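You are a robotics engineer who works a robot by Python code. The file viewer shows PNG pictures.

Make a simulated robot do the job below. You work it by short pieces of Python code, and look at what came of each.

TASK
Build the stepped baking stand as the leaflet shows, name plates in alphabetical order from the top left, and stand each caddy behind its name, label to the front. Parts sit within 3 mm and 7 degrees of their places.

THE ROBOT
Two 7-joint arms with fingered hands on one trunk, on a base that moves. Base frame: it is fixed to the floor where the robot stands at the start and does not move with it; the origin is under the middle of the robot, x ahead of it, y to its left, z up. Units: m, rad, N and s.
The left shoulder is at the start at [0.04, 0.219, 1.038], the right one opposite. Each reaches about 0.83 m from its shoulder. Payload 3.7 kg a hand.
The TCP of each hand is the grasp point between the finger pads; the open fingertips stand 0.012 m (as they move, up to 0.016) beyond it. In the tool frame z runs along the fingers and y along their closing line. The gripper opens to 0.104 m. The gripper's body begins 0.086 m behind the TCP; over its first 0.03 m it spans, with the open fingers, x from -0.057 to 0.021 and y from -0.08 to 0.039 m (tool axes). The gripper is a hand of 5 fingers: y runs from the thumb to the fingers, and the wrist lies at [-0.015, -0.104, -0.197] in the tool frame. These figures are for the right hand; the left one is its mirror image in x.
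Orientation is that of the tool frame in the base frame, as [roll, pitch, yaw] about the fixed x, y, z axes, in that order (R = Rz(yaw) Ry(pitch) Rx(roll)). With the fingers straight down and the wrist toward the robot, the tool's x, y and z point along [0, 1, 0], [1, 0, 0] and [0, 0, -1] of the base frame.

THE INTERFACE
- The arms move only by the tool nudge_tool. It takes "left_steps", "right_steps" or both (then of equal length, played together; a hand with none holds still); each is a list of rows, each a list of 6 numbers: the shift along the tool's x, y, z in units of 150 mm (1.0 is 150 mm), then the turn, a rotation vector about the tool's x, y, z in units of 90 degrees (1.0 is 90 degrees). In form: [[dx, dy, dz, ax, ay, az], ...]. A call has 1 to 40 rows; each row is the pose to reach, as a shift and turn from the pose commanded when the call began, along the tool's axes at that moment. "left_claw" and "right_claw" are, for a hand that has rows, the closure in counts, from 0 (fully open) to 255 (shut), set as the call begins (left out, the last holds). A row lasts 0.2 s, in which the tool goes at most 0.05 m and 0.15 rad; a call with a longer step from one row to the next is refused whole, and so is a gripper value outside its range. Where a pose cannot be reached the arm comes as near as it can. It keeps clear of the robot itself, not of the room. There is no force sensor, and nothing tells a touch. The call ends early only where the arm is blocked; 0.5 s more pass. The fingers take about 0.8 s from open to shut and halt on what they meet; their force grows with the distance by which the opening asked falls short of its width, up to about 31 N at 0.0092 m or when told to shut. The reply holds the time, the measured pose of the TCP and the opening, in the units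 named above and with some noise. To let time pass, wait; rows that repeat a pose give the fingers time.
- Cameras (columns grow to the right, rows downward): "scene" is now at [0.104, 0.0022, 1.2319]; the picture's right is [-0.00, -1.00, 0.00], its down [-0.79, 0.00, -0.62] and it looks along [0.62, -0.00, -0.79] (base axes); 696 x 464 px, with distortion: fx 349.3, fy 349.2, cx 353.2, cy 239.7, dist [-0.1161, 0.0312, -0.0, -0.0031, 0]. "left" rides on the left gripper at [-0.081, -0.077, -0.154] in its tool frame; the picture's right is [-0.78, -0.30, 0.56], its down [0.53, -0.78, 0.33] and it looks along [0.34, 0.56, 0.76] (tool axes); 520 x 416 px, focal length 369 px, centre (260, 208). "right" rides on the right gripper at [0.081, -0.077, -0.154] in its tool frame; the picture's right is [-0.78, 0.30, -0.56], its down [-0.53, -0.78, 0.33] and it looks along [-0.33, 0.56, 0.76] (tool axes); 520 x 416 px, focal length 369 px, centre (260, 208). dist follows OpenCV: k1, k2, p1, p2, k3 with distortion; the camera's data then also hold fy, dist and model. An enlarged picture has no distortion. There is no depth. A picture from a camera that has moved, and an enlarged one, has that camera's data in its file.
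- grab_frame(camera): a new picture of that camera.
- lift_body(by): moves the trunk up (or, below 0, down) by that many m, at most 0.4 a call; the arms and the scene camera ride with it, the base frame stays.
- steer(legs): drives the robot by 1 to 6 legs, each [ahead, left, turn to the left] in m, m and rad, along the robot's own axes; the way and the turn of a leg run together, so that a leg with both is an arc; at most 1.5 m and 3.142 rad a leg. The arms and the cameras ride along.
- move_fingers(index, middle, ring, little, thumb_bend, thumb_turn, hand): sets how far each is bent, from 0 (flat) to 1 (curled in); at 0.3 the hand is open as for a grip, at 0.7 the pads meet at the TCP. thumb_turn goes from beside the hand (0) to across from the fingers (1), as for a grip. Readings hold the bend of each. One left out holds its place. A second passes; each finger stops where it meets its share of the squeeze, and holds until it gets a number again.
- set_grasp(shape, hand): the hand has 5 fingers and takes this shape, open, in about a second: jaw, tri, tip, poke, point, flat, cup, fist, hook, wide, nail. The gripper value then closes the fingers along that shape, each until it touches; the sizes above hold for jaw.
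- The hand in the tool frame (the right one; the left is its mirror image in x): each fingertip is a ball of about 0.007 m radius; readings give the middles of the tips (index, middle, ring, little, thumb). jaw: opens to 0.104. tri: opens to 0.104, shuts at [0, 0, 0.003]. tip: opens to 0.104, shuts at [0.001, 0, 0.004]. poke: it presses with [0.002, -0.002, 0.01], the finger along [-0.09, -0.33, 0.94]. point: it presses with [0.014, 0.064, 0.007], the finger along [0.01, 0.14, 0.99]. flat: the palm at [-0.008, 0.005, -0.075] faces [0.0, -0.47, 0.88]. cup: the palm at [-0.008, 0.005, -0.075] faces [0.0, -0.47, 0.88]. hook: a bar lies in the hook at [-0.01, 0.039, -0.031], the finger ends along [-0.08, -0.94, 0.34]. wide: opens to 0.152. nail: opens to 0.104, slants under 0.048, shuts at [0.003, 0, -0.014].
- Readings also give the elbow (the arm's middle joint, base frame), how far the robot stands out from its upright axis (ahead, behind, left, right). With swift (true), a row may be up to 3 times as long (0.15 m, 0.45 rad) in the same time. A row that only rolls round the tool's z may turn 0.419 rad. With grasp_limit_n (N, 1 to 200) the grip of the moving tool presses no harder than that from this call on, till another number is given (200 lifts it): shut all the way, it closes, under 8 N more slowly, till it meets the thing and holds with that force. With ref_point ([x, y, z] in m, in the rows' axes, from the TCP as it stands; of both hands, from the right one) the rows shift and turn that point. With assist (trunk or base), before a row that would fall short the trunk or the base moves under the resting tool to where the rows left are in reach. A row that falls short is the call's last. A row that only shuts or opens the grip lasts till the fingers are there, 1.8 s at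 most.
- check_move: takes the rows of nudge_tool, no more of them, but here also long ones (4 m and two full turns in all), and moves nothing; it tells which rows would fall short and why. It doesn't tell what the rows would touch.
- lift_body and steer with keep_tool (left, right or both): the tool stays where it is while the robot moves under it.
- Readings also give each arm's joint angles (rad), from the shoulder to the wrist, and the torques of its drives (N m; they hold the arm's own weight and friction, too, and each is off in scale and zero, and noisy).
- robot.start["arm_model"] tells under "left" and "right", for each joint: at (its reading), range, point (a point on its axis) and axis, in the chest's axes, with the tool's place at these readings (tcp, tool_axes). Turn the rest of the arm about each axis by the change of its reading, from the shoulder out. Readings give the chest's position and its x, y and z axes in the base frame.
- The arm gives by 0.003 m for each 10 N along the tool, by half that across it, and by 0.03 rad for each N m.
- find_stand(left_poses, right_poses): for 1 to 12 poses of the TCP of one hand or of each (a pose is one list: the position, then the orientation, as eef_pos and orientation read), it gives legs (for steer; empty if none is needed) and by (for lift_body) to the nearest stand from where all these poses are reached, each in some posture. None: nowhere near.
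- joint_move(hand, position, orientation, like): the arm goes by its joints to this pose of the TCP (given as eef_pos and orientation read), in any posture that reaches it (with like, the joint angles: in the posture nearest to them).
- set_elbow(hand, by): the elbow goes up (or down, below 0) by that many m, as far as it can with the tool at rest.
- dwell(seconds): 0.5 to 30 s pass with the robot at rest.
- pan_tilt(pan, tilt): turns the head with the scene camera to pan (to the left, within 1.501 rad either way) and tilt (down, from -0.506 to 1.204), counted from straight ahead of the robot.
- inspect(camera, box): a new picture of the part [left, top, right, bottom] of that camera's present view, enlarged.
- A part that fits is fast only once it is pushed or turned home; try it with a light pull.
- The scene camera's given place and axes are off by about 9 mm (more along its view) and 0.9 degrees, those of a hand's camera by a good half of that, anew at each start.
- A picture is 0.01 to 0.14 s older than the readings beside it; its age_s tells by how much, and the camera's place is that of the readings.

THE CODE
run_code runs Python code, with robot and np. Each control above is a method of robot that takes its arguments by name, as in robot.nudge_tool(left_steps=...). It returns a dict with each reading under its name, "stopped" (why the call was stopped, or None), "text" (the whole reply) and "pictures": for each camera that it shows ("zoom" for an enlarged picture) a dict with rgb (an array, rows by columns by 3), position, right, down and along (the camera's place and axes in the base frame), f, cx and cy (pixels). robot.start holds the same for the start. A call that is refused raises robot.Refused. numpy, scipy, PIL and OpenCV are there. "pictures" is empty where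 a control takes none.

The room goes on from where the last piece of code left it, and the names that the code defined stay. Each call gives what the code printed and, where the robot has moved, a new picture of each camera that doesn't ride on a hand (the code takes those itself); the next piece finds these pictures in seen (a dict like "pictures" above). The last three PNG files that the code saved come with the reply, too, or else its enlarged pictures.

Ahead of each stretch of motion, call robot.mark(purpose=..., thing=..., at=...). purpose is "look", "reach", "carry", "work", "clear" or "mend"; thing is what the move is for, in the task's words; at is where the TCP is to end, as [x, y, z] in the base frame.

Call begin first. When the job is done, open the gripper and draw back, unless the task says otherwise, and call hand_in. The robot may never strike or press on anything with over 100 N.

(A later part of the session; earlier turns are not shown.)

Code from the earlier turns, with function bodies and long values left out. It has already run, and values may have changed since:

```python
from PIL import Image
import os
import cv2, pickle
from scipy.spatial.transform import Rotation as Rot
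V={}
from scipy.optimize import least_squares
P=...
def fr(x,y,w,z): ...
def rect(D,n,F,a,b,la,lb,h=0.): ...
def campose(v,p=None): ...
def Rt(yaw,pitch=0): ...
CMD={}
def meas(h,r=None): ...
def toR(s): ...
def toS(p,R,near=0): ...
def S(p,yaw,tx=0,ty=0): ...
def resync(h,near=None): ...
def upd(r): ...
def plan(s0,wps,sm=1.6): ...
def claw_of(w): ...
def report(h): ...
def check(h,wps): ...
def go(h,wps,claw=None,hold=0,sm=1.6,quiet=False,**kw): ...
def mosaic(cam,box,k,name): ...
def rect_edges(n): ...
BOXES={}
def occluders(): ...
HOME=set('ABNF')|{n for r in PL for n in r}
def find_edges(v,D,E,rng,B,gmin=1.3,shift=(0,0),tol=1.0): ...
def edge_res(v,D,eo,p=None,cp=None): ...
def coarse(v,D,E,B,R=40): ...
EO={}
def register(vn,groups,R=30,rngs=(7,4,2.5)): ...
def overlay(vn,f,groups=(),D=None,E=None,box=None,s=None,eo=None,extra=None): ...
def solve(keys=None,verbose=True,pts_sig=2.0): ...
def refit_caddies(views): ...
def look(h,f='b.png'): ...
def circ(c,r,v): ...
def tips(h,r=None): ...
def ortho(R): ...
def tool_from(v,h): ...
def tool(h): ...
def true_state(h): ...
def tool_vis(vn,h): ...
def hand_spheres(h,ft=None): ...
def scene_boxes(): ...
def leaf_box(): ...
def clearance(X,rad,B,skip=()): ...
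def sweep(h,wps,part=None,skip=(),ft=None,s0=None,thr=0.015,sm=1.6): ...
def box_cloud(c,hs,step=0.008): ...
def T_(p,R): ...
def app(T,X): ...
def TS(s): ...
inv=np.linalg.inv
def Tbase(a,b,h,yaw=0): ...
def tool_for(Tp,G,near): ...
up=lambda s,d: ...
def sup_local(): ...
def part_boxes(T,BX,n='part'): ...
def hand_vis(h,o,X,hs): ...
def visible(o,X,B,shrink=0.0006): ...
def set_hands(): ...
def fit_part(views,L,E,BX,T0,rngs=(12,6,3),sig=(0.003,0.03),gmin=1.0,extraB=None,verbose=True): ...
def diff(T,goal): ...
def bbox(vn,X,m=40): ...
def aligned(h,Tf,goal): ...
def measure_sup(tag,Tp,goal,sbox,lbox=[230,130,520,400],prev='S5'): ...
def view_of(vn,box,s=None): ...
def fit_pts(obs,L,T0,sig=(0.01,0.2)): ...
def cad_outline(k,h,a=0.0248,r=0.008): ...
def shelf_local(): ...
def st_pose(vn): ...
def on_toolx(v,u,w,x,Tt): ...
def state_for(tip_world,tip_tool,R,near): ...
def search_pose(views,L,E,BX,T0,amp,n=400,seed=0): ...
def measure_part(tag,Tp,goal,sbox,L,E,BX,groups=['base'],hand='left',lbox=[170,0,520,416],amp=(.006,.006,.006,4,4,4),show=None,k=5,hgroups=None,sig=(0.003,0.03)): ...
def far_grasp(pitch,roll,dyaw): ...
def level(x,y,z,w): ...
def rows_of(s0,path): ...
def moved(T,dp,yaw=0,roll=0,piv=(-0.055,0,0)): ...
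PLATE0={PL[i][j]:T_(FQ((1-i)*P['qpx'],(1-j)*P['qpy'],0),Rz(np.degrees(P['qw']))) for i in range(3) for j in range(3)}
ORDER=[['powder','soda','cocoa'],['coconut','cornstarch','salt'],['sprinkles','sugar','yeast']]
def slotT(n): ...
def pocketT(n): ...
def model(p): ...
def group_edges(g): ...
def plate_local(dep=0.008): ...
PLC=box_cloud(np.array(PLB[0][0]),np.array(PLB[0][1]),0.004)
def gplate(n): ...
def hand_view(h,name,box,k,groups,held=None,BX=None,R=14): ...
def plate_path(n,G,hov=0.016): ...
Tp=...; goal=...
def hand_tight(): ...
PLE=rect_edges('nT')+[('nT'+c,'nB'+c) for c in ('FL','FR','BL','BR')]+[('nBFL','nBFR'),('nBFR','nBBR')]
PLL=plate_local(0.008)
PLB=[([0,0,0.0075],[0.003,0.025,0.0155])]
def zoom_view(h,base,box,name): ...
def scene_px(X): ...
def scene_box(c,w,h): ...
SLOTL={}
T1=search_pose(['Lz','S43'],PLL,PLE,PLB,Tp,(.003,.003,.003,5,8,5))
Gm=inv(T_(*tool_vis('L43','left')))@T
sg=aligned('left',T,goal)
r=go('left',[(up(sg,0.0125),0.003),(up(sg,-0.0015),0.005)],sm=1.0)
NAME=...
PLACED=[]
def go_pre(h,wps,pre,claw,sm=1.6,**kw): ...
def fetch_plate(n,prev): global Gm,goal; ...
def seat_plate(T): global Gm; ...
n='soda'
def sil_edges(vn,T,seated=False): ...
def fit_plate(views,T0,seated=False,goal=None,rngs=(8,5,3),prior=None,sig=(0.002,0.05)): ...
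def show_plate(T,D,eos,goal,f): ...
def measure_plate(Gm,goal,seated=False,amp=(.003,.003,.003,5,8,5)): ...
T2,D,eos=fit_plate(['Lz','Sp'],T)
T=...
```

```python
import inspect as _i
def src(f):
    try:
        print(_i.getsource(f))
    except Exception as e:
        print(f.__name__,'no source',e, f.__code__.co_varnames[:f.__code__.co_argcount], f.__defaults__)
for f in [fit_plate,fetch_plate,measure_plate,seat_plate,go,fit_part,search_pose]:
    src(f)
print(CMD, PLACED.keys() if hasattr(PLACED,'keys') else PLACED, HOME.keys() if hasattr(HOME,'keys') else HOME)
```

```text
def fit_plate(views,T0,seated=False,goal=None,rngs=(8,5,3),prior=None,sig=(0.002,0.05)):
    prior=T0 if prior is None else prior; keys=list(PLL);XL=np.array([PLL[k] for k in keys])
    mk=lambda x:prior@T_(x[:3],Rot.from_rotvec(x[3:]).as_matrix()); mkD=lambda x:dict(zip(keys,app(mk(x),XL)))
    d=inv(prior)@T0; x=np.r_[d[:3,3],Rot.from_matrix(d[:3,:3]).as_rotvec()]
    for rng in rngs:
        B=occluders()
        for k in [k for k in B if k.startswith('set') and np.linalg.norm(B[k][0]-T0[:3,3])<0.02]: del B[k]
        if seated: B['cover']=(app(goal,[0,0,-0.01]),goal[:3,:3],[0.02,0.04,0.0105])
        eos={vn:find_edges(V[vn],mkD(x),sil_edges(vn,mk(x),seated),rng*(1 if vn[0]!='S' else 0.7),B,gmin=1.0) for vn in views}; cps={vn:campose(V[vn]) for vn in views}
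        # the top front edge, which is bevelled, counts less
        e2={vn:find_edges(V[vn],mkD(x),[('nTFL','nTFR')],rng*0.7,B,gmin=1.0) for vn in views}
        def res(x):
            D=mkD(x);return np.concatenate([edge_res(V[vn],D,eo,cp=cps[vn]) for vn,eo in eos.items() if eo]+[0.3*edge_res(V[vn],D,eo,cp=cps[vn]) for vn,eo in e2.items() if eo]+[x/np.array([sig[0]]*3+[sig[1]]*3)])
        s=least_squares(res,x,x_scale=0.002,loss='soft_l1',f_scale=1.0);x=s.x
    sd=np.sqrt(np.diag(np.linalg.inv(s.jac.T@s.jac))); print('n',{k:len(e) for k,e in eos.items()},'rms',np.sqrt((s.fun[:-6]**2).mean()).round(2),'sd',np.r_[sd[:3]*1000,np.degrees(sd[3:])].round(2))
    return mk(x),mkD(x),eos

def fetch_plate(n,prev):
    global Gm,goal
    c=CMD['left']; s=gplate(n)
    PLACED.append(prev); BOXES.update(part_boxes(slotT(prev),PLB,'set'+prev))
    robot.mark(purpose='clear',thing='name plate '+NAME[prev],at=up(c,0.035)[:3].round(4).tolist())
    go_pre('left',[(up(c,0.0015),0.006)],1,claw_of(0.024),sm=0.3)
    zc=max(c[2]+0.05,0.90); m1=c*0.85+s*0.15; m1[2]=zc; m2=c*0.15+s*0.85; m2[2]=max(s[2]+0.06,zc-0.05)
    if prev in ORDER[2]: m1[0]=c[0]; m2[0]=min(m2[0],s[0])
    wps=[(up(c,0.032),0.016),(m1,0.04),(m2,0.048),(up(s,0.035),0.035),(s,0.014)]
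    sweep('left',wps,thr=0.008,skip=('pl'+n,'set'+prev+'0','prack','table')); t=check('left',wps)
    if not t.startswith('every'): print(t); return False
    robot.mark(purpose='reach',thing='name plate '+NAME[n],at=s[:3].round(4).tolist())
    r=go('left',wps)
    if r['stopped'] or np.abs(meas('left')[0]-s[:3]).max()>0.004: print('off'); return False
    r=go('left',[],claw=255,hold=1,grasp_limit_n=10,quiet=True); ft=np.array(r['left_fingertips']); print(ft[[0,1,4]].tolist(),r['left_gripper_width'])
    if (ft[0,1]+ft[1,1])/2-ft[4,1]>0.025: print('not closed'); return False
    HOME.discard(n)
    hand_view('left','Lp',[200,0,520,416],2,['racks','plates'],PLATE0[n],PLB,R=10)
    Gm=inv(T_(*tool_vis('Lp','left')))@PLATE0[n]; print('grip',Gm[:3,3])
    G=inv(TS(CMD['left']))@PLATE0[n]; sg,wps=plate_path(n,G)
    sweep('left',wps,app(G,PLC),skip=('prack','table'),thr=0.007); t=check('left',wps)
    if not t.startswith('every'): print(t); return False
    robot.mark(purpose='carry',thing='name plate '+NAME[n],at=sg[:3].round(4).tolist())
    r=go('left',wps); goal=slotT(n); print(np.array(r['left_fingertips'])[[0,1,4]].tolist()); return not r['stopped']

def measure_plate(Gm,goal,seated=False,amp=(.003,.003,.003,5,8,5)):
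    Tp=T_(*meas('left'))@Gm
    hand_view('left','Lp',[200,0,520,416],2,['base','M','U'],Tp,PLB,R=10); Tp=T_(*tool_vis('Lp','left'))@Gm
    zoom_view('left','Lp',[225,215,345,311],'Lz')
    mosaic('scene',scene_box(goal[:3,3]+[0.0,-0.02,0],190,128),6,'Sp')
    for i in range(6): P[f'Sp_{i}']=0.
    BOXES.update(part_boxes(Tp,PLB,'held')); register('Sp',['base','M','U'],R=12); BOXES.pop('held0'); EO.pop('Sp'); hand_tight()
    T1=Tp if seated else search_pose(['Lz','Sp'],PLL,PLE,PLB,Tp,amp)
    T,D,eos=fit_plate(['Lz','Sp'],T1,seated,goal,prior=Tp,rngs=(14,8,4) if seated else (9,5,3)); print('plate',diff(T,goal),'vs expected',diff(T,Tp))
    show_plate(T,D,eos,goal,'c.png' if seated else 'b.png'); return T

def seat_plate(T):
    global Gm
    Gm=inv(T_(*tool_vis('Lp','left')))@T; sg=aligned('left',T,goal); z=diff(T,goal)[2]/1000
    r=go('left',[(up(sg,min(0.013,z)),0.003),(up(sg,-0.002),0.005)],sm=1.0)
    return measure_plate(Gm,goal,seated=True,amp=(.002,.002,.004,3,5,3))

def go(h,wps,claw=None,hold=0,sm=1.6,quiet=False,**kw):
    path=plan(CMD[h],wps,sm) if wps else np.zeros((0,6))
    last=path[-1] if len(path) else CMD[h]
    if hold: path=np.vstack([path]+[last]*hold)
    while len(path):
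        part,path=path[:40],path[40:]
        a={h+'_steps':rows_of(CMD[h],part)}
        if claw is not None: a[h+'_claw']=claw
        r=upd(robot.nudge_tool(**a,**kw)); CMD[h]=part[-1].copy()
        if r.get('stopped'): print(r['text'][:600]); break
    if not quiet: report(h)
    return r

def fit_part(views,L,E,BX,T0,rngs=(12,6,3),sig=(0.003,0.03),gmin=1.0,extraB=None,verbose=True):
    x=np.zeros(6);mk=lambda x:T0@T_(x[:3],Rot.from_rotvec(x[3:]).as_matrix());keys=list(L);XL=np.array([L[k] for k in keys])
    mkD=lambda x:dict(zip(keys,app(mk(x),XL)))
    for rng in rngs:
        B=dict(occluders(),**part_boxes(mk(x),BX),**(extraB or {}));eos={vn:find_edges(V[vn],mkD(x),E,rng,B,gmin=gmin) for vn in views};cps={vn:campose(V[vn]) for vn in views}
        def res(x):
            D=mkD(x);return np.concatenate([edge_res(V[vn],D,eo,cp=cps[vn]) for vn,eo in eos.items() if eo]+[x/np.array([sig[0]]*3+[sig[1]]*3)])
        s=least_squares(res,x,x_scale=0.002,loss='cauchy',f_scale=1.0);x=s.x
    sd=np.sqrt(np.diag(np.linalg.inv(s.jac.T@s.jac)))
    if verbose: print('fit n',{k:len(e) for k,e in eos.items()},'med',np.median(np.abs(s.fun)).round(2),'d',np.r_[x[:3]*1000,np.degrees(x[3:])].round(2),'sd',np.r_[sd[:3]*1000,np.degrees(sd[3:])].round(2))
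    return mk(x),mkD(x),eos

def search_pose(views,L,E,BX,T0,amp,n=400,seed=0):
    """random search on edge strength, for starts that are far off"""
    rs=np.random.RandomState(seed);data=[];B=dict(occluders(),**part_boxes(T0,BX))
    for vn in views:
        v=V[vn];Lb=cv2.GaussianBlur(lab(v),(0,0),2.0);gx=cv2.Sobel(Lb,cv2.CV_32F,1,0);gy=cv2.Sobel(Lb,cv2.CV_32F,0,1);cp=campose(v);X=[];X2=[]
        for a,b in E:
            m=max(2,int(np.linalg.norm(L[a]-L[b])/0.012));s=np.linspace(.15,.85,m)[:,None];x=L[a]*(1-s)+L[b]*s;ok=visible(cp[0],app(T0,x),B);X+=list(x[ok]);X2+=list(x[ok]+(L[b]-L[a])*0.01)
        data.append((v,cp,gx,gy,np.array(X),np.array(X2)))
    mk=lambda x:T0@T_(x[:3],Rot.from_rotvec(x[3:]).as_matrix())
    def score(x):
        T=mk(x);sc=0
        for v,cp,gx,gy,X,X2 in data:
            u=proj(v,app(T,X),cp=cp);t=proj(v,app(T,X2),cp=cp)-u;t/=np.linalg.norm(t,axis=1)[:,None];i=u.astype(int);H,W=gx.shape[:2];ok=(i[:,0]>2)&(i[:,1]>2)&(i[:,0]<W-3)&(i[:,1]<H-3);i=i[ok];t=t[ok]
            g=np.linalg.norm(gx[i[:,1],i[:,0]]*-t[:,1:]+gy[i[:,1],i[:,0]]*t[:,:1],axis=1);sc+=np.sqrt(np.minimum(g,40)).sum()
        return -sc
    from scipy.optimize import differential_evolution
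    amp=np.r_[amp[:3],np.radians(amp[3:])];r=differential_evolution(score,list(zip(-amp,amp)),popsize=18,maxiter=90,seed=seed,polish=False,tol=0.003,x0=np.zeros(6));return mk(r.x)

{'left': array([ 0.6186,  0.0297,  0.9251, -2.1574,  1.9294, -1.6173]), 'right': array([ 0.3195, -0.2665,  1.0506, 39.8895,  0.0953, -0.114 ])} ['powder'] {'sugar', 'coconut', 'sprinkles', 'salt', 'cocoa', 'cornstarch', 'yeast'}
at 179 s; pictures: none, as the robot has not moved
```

```python
s_=_i.getsource(fit_plate).replace("Rot.from_matrix(d[:3,:3]).as_rotvec()]","Rot.from_matrix(d[:3,:3]).as_rotvec()]; x=np.round(x,7)")
def fit_plate(views,T0,seated=False,goal=None,rngs=(8,5,3),prior=None,sig=(0.002,0.05)):
    prior=T0 if prior is None else prior; keys=list(PLL);XL=np.array([PLL[k] for k in keys])
    mk=lambda x:prior@T_(x[:3],Rot.from_rotvec(x[3:]).as_matrix()); mkD=lambda x:dict(zip(keys,app(mk(x),XL)))
    d=inv(prior)@T0; x=np.r_[d[:3,3],Rot.from_matrix(d[:3,:3]).as_rotvec()]
    for rng in rngs:
        B=occluders()
        for k in [k for k in B if k.startswith('set') and np.linalg.norm(B[k][0]-T0[:3,3])<0.02]: del B[k]
        if seated: B['cover']=(app(goal,[0,0,-0.01]),goal[:3,:3],[0.02,0.04,0.0105])
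        eos={vn:find_edges(V[vn],mkD(x),sil_edges(vn,mk(x),seated),rng*(1 if vn[0]!='S' else 0.7),B,gmin=1.0) for vn in views}; cps={vn:campose(V[vn]) for vn in views}
        e2={vn:find_edges(V[vn],mkD(x),[('nTFL','nTFR')],rng*0.7,B,gmin=1.0) for vn in views}
        x0=x.copy()
        def res(dx):
            x=x0+dx
            D=mkD(x);return np.concatenate([edge_res(V[vn],D,eo,cp=cps[vn]) for vn,eo in eos.items() if eo]+[0.3*edge_res(V[vn],D,eo,cp=cps[vn]) for vn,eo in e2.items() if eo]+[x/np.array([sig[0]]*3+[sig[1]]*3)])
        s=least_squares(res,np.zeros(6),x_scale=0.002,loss='soft_l1',f_scale=1.0);x=x0+s.x
    sd=np.sqrt(np.diag(np.linalg.inv(s.jac.T@s.jac))); print('n',{k:len(e) for k,e in eos.items()},'rms',np.sqrt((s.fun[:-6]**2).mean()).round(2),'sd',np.r_[sd[:3]*1000,np.degrees(sd[3:])].round(2))
    return mk(x),mkD(x),eos
T=measure_plate(Gm,goal,seated=True)
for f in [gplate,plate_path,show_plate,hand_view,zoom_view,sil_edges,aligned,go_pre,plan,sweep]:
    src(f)
```

```text
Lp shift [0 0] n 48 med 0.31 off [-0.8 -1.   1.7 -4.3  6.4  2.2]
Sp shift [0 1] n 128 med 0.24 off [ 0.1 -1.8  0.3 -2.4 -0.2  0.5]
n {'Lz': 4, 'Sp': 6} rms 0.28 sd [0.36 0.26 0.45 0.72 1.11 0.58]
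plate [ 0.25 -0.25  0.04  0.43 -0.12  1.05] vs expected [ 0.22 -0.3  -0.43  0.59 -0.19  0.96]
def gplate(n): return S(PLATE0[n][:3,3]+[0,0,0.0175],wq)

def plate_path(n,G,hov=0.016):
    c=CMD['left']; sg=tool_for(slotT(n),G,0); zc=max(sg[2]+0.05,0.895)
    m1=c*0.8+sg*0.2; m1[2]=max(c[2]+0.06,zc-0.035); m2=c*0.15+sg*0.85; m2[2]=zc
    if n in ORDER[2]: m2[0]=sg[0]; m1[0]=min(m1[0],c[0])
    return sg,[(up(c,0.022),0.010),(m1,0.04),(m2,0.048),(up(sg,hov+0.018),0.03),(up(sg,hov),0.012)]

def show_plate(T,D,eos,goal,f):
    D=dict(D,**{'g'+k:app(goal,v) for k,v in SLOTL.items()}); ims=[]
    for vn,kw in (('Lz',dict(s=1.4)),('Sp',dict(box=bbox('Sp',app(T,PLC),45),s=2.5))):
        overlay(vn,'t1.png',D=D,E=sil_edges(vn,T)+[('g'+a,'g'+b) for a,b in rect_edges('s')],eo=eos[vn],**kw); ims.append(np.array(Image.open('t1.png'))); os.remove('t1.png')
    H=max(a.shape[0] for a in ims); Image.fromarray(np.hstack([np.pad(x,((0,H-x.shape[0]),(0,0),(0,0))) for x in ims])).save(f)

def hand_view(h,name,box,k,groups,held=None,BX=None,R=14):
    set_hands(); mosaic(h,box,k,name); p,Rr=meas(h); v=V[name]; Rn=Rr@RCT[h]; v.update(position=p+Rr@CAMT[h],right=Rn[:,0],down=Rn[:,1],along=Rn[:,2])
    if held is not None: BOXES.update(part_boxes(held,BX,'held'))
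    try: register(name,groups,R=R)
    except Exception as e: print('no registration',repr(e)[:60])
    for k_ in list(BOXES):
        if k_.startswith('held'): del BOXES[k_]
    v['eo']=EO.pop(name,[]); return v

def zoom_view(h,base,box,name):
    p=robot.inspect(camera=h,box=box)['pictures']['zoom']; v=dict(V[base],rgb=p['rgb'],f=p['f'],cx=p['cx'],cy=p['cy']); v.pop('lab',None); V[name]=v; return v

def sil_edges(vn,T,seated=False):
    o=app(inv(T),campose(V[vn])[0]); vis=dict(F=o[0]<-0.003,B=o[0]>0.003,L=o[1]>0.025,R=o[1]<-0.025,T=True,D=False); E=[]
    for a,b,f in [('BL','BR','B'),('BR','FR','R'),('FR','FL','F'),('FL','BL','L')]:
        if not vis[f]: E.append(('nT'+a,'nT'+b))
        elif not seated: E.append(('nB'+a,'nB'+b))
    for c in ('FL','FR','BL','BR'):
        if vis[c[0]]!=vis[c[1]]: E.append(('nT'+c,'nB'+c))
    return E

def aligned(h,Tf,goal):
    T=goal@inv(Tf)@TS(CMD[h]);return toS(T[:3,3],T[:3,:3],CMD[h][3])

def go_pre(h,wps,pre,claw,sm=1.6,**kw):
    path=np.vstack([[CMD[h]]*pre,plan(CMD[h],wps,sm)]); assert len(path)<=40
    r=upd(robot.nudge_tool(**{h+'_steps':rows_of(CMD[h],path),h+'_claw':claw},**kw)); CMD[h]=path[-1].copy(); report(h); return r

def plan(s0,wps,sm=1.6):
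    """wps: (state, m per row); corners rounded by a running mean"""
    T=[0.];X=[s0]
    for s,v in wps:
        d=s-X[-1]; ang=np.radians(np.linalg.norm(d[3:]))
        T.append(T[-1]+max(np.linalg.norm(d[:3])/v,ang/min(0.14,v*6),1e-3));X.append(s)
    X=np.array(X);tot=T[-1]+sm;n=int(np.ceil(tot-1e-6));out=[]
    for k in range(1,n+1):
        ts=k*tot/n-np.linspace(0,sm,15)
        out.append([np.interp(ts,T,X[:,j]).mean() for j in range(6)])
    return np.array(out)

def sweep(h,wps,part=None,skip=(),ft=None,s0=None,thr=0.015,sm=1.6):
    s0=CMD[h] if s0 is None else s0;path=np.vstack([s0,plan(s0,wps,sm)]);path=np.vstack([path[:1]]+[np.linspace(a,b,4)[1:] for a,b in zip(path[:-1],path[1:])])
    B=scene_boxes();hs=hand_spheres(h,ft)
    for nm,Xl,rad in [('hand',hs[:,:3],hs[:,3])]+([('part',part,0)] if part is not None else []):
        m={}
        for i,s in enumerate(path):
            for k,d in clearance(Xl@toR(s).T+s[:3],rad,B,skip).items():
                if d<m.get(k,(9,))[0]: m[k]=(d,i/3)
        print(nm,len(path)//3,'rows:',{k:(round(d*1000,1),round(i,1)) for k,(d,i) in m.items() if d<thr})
at 179 s; pictures: c.png
```

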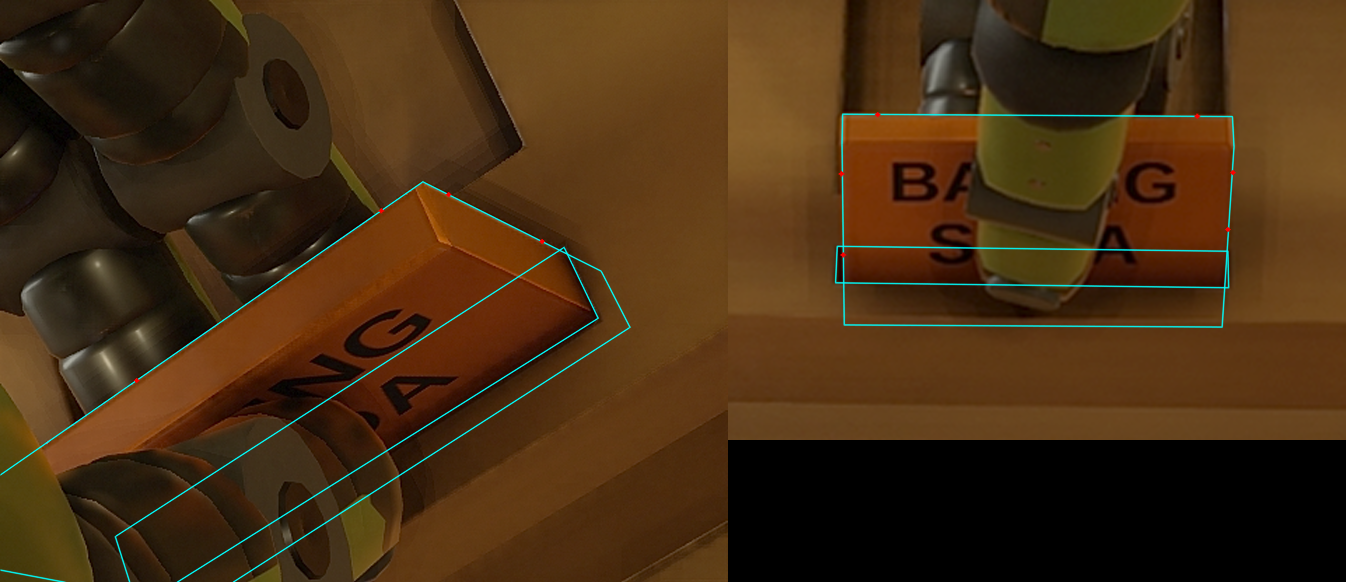

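```python
n='cocoa'
if fetch_plate(n,'soda'): T=measure_plate(Gm,goal)
```

```text
left t 180.9 meas [ 0.6182  0.0305  0.9271 -2.0198  2.0692 -1.4823] err mm/deg [-0.4  0.8  0.5  0.1  0.1  0.1] w 0.0259 q [ 1.66  0.13 -1.85  1.28  1.06 -1.12  1.31] chest [0.0105, 0.0499, 1.1612]
hand 15 rows: {'shT0': (np.float64(7.4), 0.0)}
left t 184.8 meas [ 0.4866  0.3261  0.8322 -0.5039 -0.1727 -0.0897] err mm/deg [-0.9  0.9  0.3 -0.1 -0.2 -0.1] w 0.0259 q [ 1.57  1.1  -2.04  2.    0.67 -0.86  1.32] chest [0.0096, 0.0532, 1.1624]
[[-0.0082, 0.0068, 0.0035], [0.0083, 0.0078, 0.0026], [-0.0001, -0.0128, 0.0028]] 0.004
Lp shift [10 -6] n 18 med 0.31 off [ -0.1   0.8   0.5  -3.3 -10.3  -6.4]
grip [-0.0034  0.0008  0.0181]
hand 16 rows: {}
part 16 rows: {}
left t 190.5 meas [ 0.6169 -0.0532  0.9415 -0.5616  0.2277 -0.1508] err mm/deg [-0.6 -0.1 -0.4 -0.   0.2 -0.2] w 0.0042 q [ 1.58 -0.11 -1.66  1.    1.02 -1.23  1.22] chest [0.0103, 0.0495, 1.159]
[[-0.008, 0.0068, 0.0032], [0.0089, 0.0063, 0.003], [0.0006, -0.0096, 0.0019]]
Lp shift [-3  8] n 42 med 0.37 off [-1.5 -0.9  1.3 -0.2  3.3  0.6]
Sp shift [0 0] n 94 med 0.28 off [-1.3 -3.4 -0.  -5.   1.9  0.3]
n {'Lz': 4, 'Sp': 8} rms 0.64 sd [0.49 0.14 0.43 0.85 0.97 0.6 ]
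plate [-1.1   1.23 15.31  1.27  0.78  1.79] vs expected [-2.93  3.9   0.54  1.32  0.43  2.43]
at 191 s; pictures: scene, b.png
```

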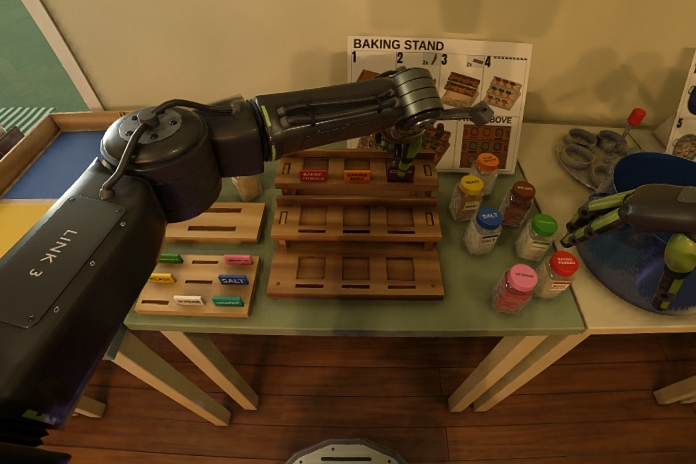

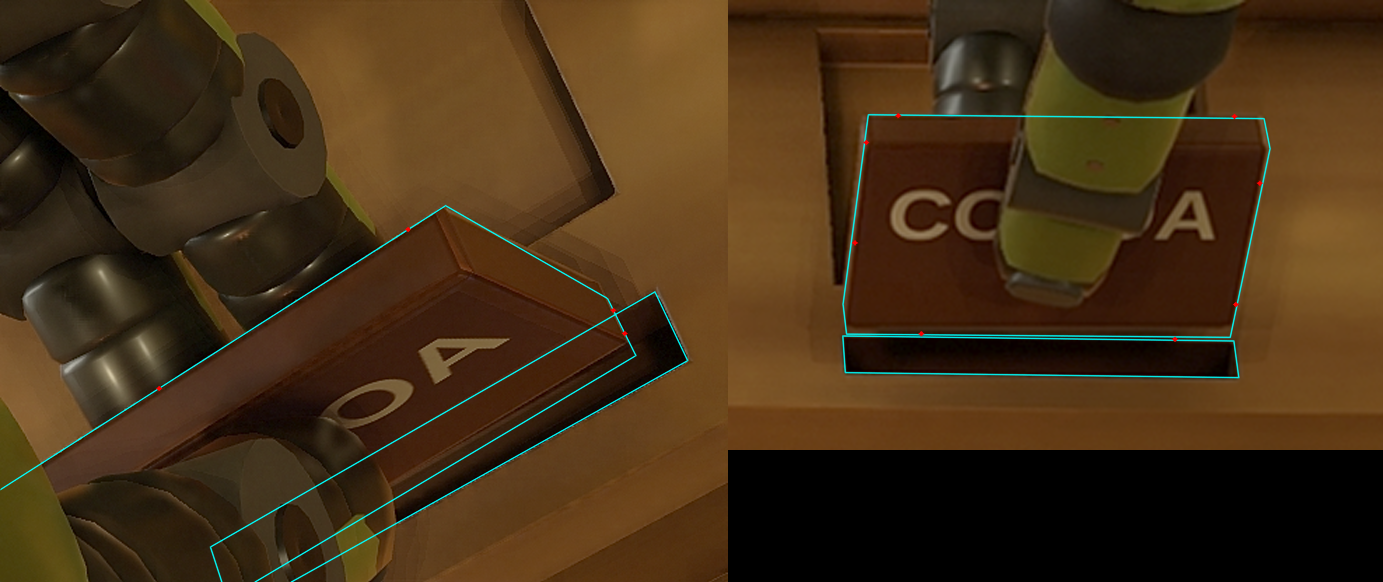

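```python
T=seat_plate(T)
```

```text
left t 192.5 meas [ 0.6183 -0.0533  0.9241 -2.2735 -0.8942 -0.8585] err mm/deg [-0.   0.7 -0.5  0.   0.4 -0.1] w 0.0041 q [ 1.54 -0.09 -1.67  1.02  0.98 -1.18  1.23] chest [0.0103, 0.0495, 1.159]
Lp shift [-1 -1] n 40 med 0.4 off [-1.  -0.6  0.7 -0.2  2.   0.7]
Sp shift [0 0] n 88 med 0.32 off [-1.4 -2.8  0.1 -4.1  2.1  0.2]
n {'Lz': 4, 'Sp': 2} rms 0.28 sd [0.71 0.62 0.57 1.1  1.6  0.75]
plate [-0.1   0.32  1.86 -1.65 -0.95  0.01] vs expected [ 0.02 -0.25  3.7  -1.87 -0.97 -0.1 ]
at 193 s; pictures: scene, c.png
```

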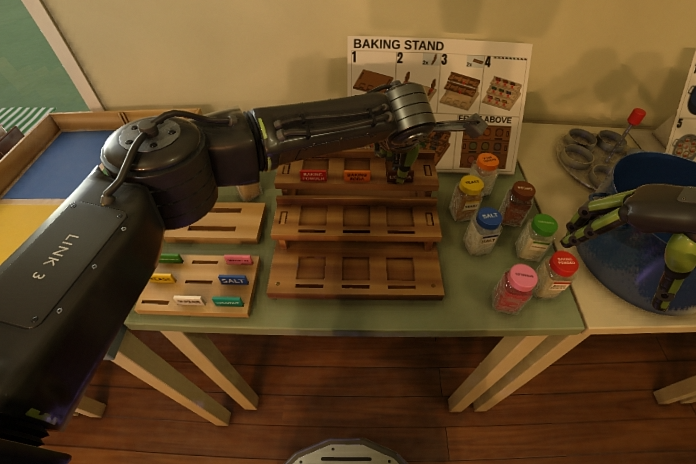

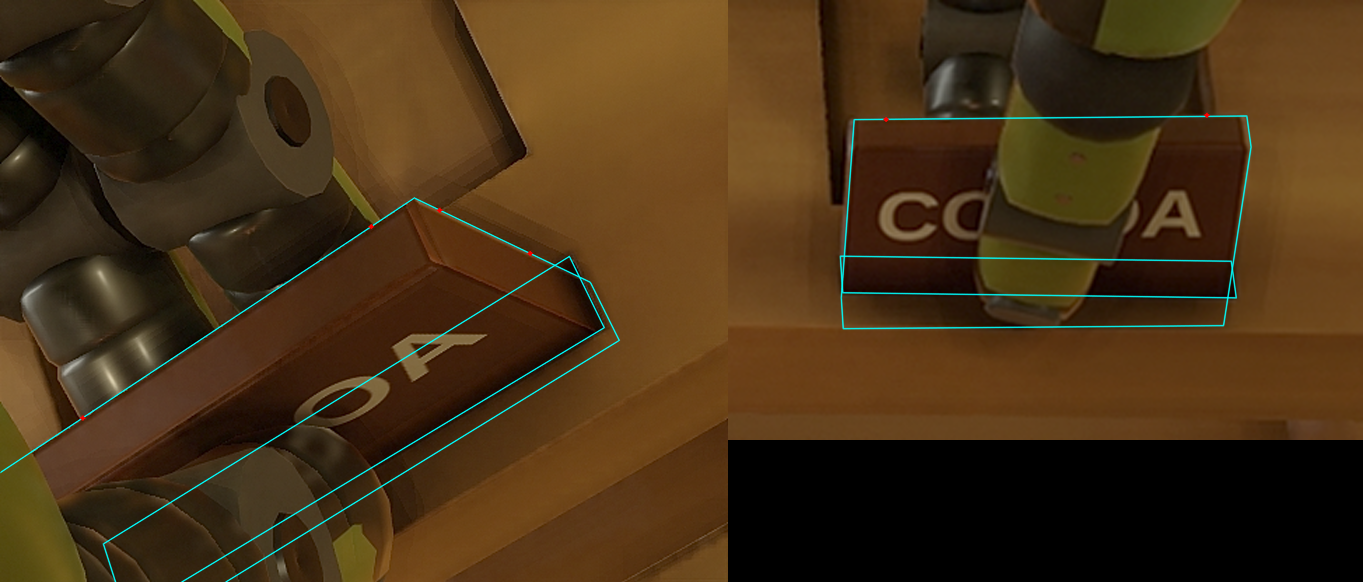

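```python
Gm=inv(T_(*tool_vis('Lp','left')))@T
sg=aligned('left',T,goal); print(sg,CMD['left'])
c=CMD['left'].copy(); s=c.copy(); s[2]-=0.0028; s[4:]=sg[4:]
robot.mark(purpose='work',thing='name plate COCOA',at=s[:3].round(4).tolist())
r=go('left',[(s,0.002)],sm=0.5)
T=measure_plate(Gm,goal,seated=True)
```

```text
[ 0.6187 -0.0547  0.9227 -2.321   0.3638  0.1833] [ 0.6183 -0.054   0.9246 -2.3152 -1.2865 -0.7641]
left t 193.5 meas [ 0.6193 -0.0531  0.9224 -2.2801  0.2304  0.0248] err mm/deg [ 1.   0.9  0.6  0.  -0.1 -0.2] w 0.0041 q [ 1.54 -0.11 -1.67  0.98  1.   -1.19  1.2 ] chest [0.0101, 0.0496, 1.159]
Lp shift [-5 -1] n 44 med 0.38 off [ 0.5 -0.4  0.5 -1.6  1.7  0.8]
Sp shift [0 1] n 88 med 0.22 off [ 0.2  0.   0.2  0.2 -0.3  0.8]
n {'Lz': 4, 'Sp': 6} rms 0.52 sd [0.37 0.3  0.44 0.81 1.13 0.58]
plate [ 0.07  0.18 -0.64  0.12 -0.38  0.19] vs expected [ 0.37  0.29 -0.01  0.6  -0.37  0.14]
at 193 s; pictures: scene, c.png
```

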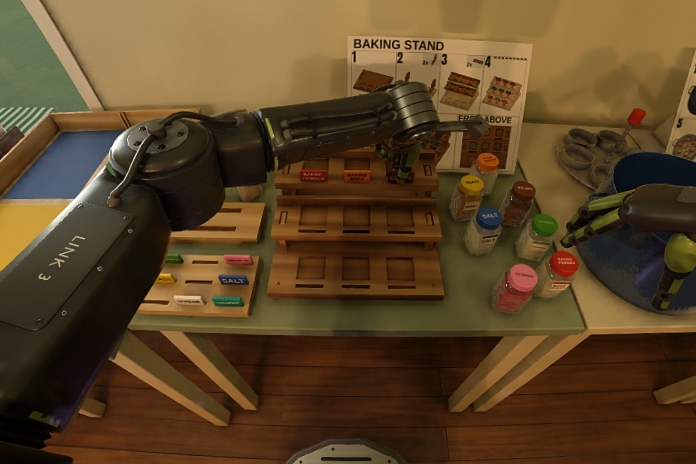

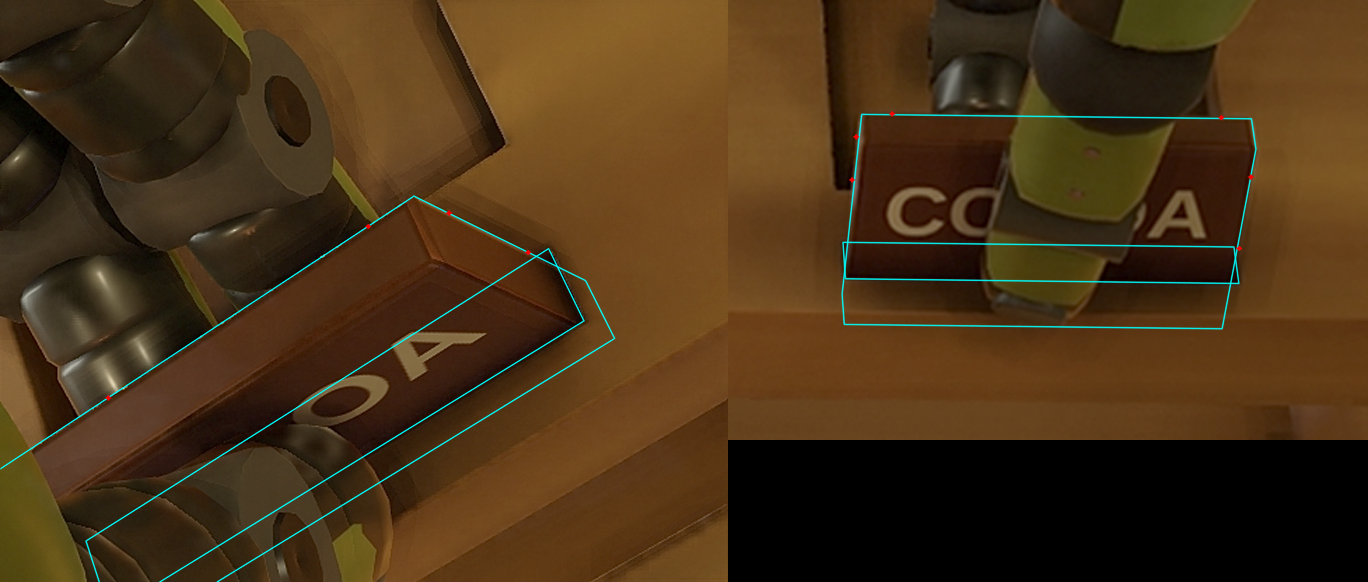

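```python
def fetch_plate(n,prev):
    global Gm,goal
    c=CMD['left']; s=gplate(n)
    if prev not in PLACED:
        PLACED.append(prev); BOXES.update(part_boxes(slotT(prev),PLB,'set'+prev))
        robot.mark(purpose='clear',thing='name plate '+NAME[prev],at=up(c,0.035)[:3].round(4).tolist())
        go_pre('left',[(up(c,0.0015),0.006)],1,claw_of(0.024),sm=0.3)
    zc=max(c[2]+0.05,0.90); m1=c*0.85+s*0.15; m1[2]=zc; m2=c*0.15+s*0.85; m2[2]=max(s[2]+0.06,zc-0.05)
    if prev in ORDER[2]: m1[0]=c[0]; m2[0]=min(m2[0],s[0])
    wps=[(up(c,0.032),0.016),(m1,0.04),(m2,0.048),(up(s,0.035),0.035),(s,0.014)]
    sweep('left',wps,thr=0.008,skip=('pl'+n,'set'+prev+'0','prack','table')); t=check('left',wps)
    if not t.startswith('every'): print(t); return False
    robot.mark(purpose='reach',thing='name plate '+NAME[n],at=s[:3].round(4).tolist())
    r=go('left',wps)
    if r['stopped'] or np.abs(meas('left')[0]-s[:3]).max()>0.004: print('off'); return False
    r=go('left',[],claw=255,hold=1,grasp_limit_n=10,quiet=True); ft=np.array(r['left_fingertips']); print(ft[[0,1,4]].tolist(),r['left_gripper_width'])
    if (ft[0,1]+ft[1,1])/2-ft[4,1]>0.025: print('not closed'); return False
    HOME.discard(n)
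    Gm=inv(T_(*meas('left')))@PLATE0[n]; print('grip',Gm[:3,3])
    G=inv(TS(CMD['left']))@PLATE0[n]; sg,wps=plate_path(n,G)
    sweep('left',wps,app(G,PLC),skip=('prack','table'),thr=0.007); t=check('left',wps)
    if not t.startswith('every'): print(t); return False
    robot.mark(purpose='carry',thing='name plate '+NAME[n],at=sg[:3].round(4).tolist())
    r=go('left',wps); goal=slotT(n); print(np.array(r['left_fingertips'])[[0,1,4]].tolist()); return not r['stopped']
# dry run of the clearances
c=CMD['left']; n='coconut'; s=gplate(n); G=inv(TS(s))@PLATE0[n]
old=CMD['left'].copy(); CMD['left']=s.copy(); sg,wps=plate_path(n,G); sweep('left',wps+[(sg,0.005)],app(G,PLC),skip=('prack','table','pl'+n),thr=0.008); CMD['left']=old
print(s,sg)
if fetch_plate(n,'cocoa'): T=measure_plate(Gm,goal)
```

```text
hand 14 rows: {'shM0': (np.float64(6.7), 14.0)}
part 14 rows: {'shM0': (np.float64(-7.5), 13.7)}
[ 0.397   0.256   0.8319 -0.4493  0.      0.    ] [ 0.5271  0.1154  0.8807 -0.3553  0.      0.    ]
left t 195.2 meas [ 0.6181 -0.0534  0.922  -2.2796  0.4067  0.1325] err mm/deg [-0.2  0.6 -1.3  0.   0.  -0.1] w 0.0262 q [ 1.54 -0.11 -1.67  0.98  1.   -1.19  1.2 ] chest [0.0103, 0.0495, 1.159]
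hand 16 rows: {'shT0': (np.float64(3.5), 0.0)}
left t 199.4 meas [ 0.3969  0.2572  0.833  -0.2749  0.1142 -0.0918] err mm/deg [-0.1  1.2  1.1  0.2  0.1 -0.1] w 0.0262 q [ 1.36  1.07 -1.88  2.34  0.45 -1.22  1.56] chest [0.0091, 0.0528, 1.1601]
[[-0.0089, 0.0058, 0.0035], [0.0086, 0.0073, 0.0043], [0.0004, -0.0128, 0.0035]] 0.0044
grip [-0.0004  0.0001  0.0185]
hand 11 rows: {}
part 11 rows: {}
left t 203.9 meas [ 0.5286  0.1159  0.8963 -0.2749  0.1142 -0.0918] err mm/deg [ 1.5  0.5 -0.4  0.1  0.1 -0.1] w 0.0026 q [ 1.5   0.51 -1.71  1.83  0.82 -1.31  1.47] chest [0.0116, 0.0513, 1.1617]
[[-0.0085, 0.0062, 0.0035], [0.0091, 0.0049, 0.0035], [0.0004, -0.0097, 0.0024]]
Lp shift [2 0] n 56 med 0.46 off [-0.7 -0.1 -0.6 -0.3  3.6  0. ]
Sp shift [0 0] n 116 med 0.24 off [-0.1 -0.   0.1 -0.1  0.2 -0.3]
n {'Lz': 8, 'Sp': 12} rms 0.47 sd [0.23 0.14 0.45 0.33 0.25 0.34]
plate [-0.44  0.6  14.86  0.17 -0.57  4.25] vs expected [-1.72  0.64 -0.22  0.33 -0.81  4.41]
at 204 s; pictures: scene, b.png
```

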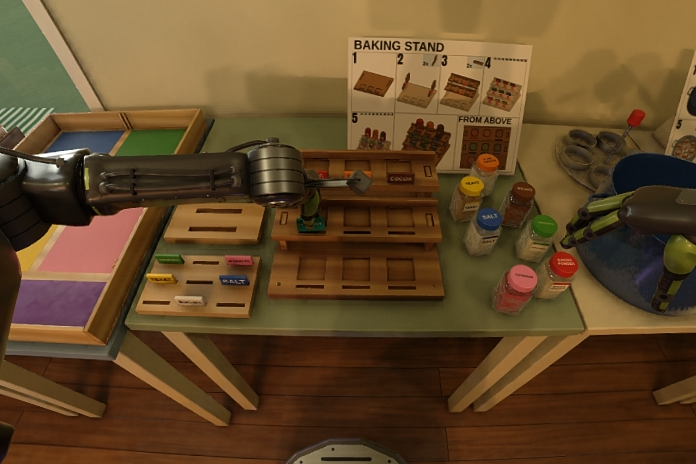

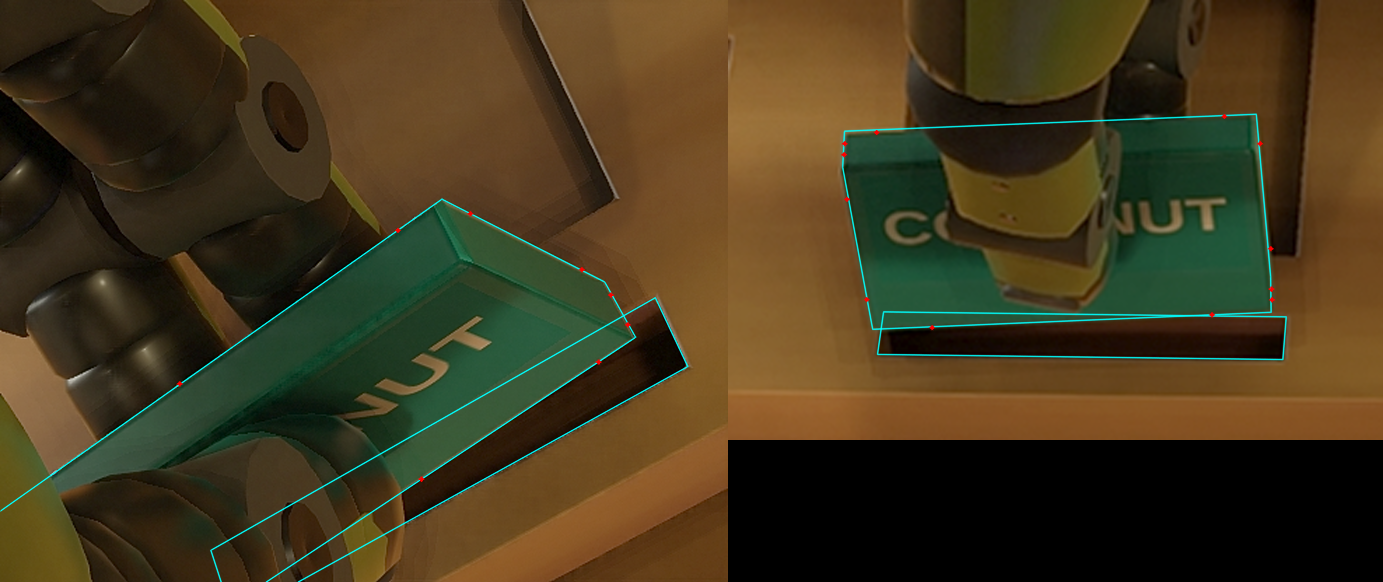

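```python
T=seat_plate(T)
```

```text
left t 206.0 meas [ 0.5284  0.1146  0.8821 -4.6866  0.0262  0.3194] err mm/deg [ 0.7 -0.2  2.3 -0.1  0.2 -0.3] w 0.0028 q [ 1.5   0.52 -1.74  1.82  0.82 -1.22  1.4 ] chest [0.01, 0.0513, 1.1593]
Lp shift [ 1 -1] n 46 med 0.56 off [-1.3 -0.5  1.  -3.6  7.6  2. ]
Sp shift [0 1] n 116 med 0.25 off [ 0.   1.8 -0.   3.   0.  -0.2]
n {'Lz': 4, 'Sp': 8} rms 0.4 sd [0.47 0.27 0.75 0.9  1.41 0.58]
plate [-0.32 -0.37 -0.68  0.1   0.08 -0.01] vs expected [-0.07 -0.32 -0.13  0.07 -0.07  0.21]
at 206 s; pictures: scene, c.png
```

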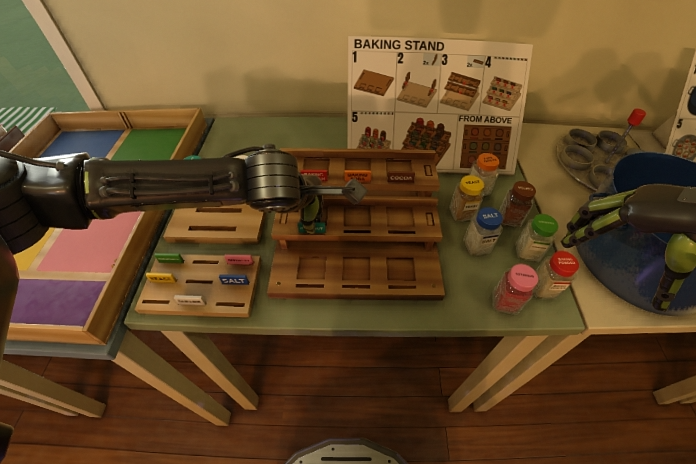

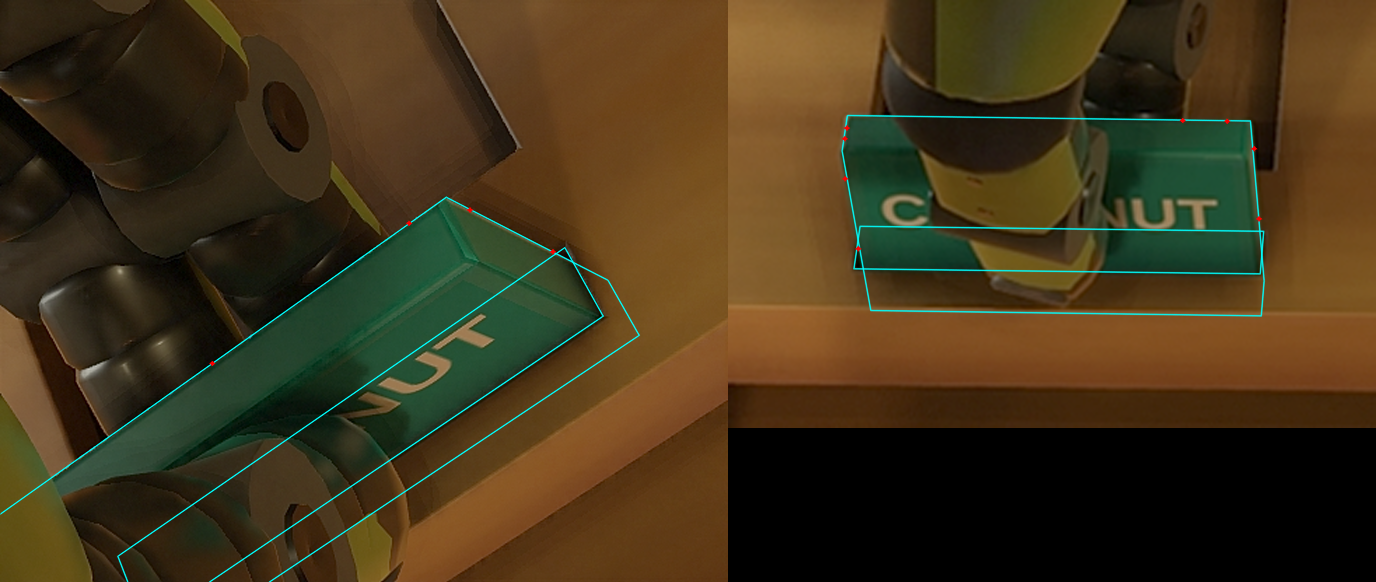

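```python
n='cornstarch'
if fetch_plate(n,'coconut'): T=measure_plate(Gm,goal)
```

```text
left t 207.7 meas [ 0.528   0.1149  0.8823 -4.572   0.0392  0.4908] err mm/deg [ 0.3  0.1  1.   0.   0.2 -0.1] w 0.0261 q [ 1.5   0.52 -1.74  1.82  0.82 -1.22  1.4 ] chest [0.0102, 0.0512, 1.1593]
hand 13 rows: {'shM0': (np.float64(6.0), 0.0)}
left t 211.4 meas [ 0.4887  0.3954  0.833  -0.5045 -0.1691  0.3219] err mm/deg [ 0.6  0.2  1.1 -0.1 -0.2  0.3] w 0.0261 q [ 1.41  1.27 -1.82  1.91  0.82 -0.77  1.  ] chest [0.0093, 0.0531, 1.1593]
[[-0.0091, 0.0064, 0.0044], [0.0081, 0.0062, 0.0036], [-0.0005, -0.0096, 0.0027]] 0.0018
grip [-0.0003 -0.0002  0.019 ]
hand 15 rows: {}
part 15 rows: {}
left t 217.4 meas [ 0.5261  0.0318  0.8962 -0.5615  0.1126 -0.207 ] err mm/deg [-0.5  0.4 -0.5 -0.2  0.1 -0.2] w 0.0018 q [ 1.52  0.26 -1.72  1.68  0.85 -1.36  1.55] chest [0.0106, 0.0511, 1.1569]
[[-0.0091, 0.0064, 0.0044], [0.0084, 0.0059, 0.0039], [-0.0005, -0.0096, 0.0027]]
Lp shift [1 1] n 68 med 0.48 off [-0.9  0.  -0.  -1.   3.5 -0.7]
Sp shift [0 0] n 112 med 0.28 off [ 1.3  0.4  0.4  0.7 -1.7  0.5]
n {'Lz': 8, 'Sp': 12} rms 0.45 sd [0.19 0.12 0.35 0.33 0.24 0.32]
plate [-2.45  1.34 15.29  0.42 -1.41 -0.6 ] vs expected [-1.71  1.01  1.17  0.3  -1.13 -0.45]
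at 217 s; pictures: scene, b.png
```

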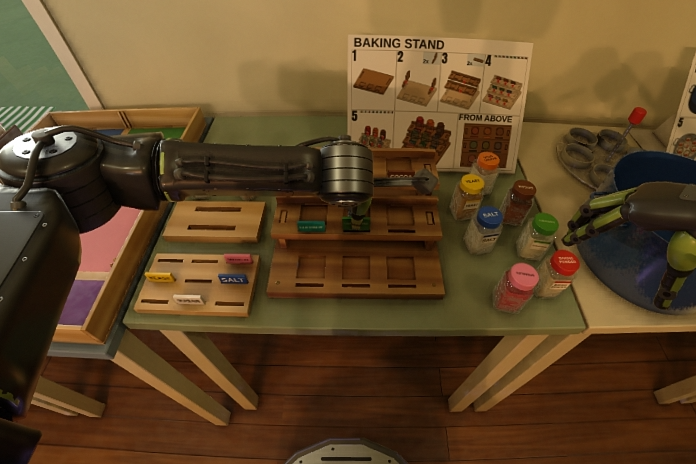

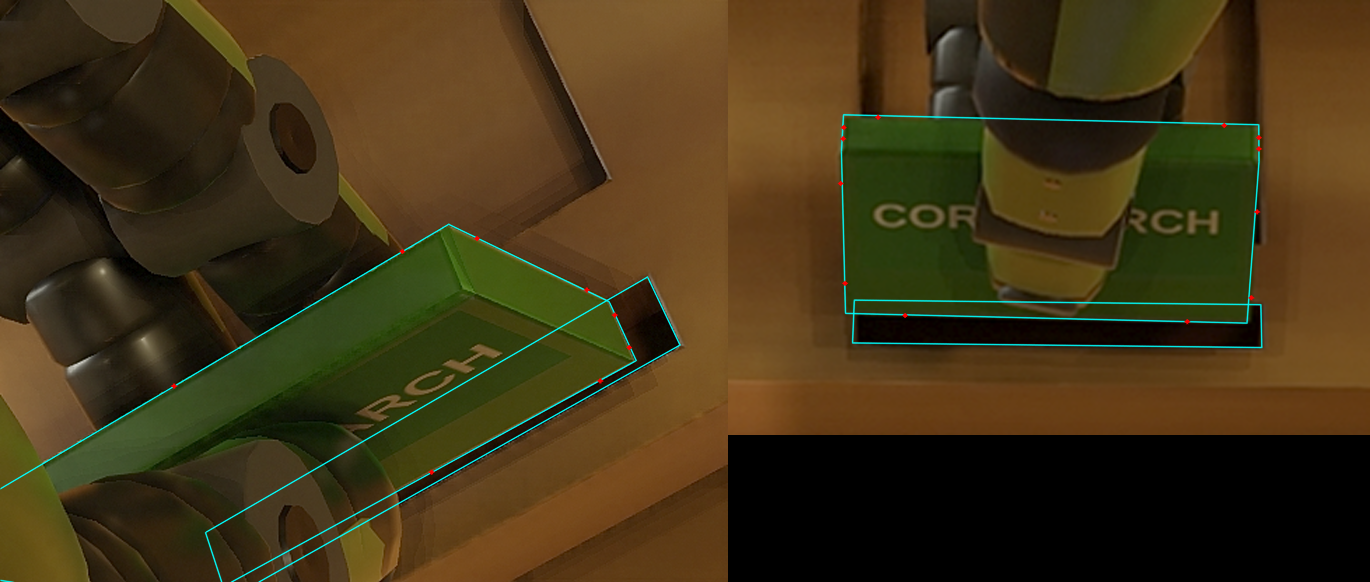

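```python
T=seat_plate(T)
```

```text
left t 219.1 meas [ 0.5288  0.03    0.8796  0.3541 -0.1226  1.2937] err mm/deg [-0.7 -0.2  0.2  0.1  0.3 -0.1] w 0.0011 q [ 1.49  0.24 -1.72  1.63  0.85 -1.34  1.54] chest [0.0103, 0.0512, 1.1568]
Lp shift [3 4] n 62 med 0.55 off [-0.7 -0.9  0.4 -1.   0.2 -0.7]
Sp shift [0 1] n 124 med 0.33 off [ 1.6 -0.3  0.5 -0.4 -2.3  0.7]
n {'Lz': 4, 'Sp': 6} rms 0.29 sd [0.37 0.29 0.54 0.85 1.24 0.55]
plate [ 0.24 -0.38  0.16  0.36  2.95 -0.22] vs expected [-0.65  0.2   1.21 -0.    2.96 -0.59]
at 219 s; pictures: scene, c.png
```

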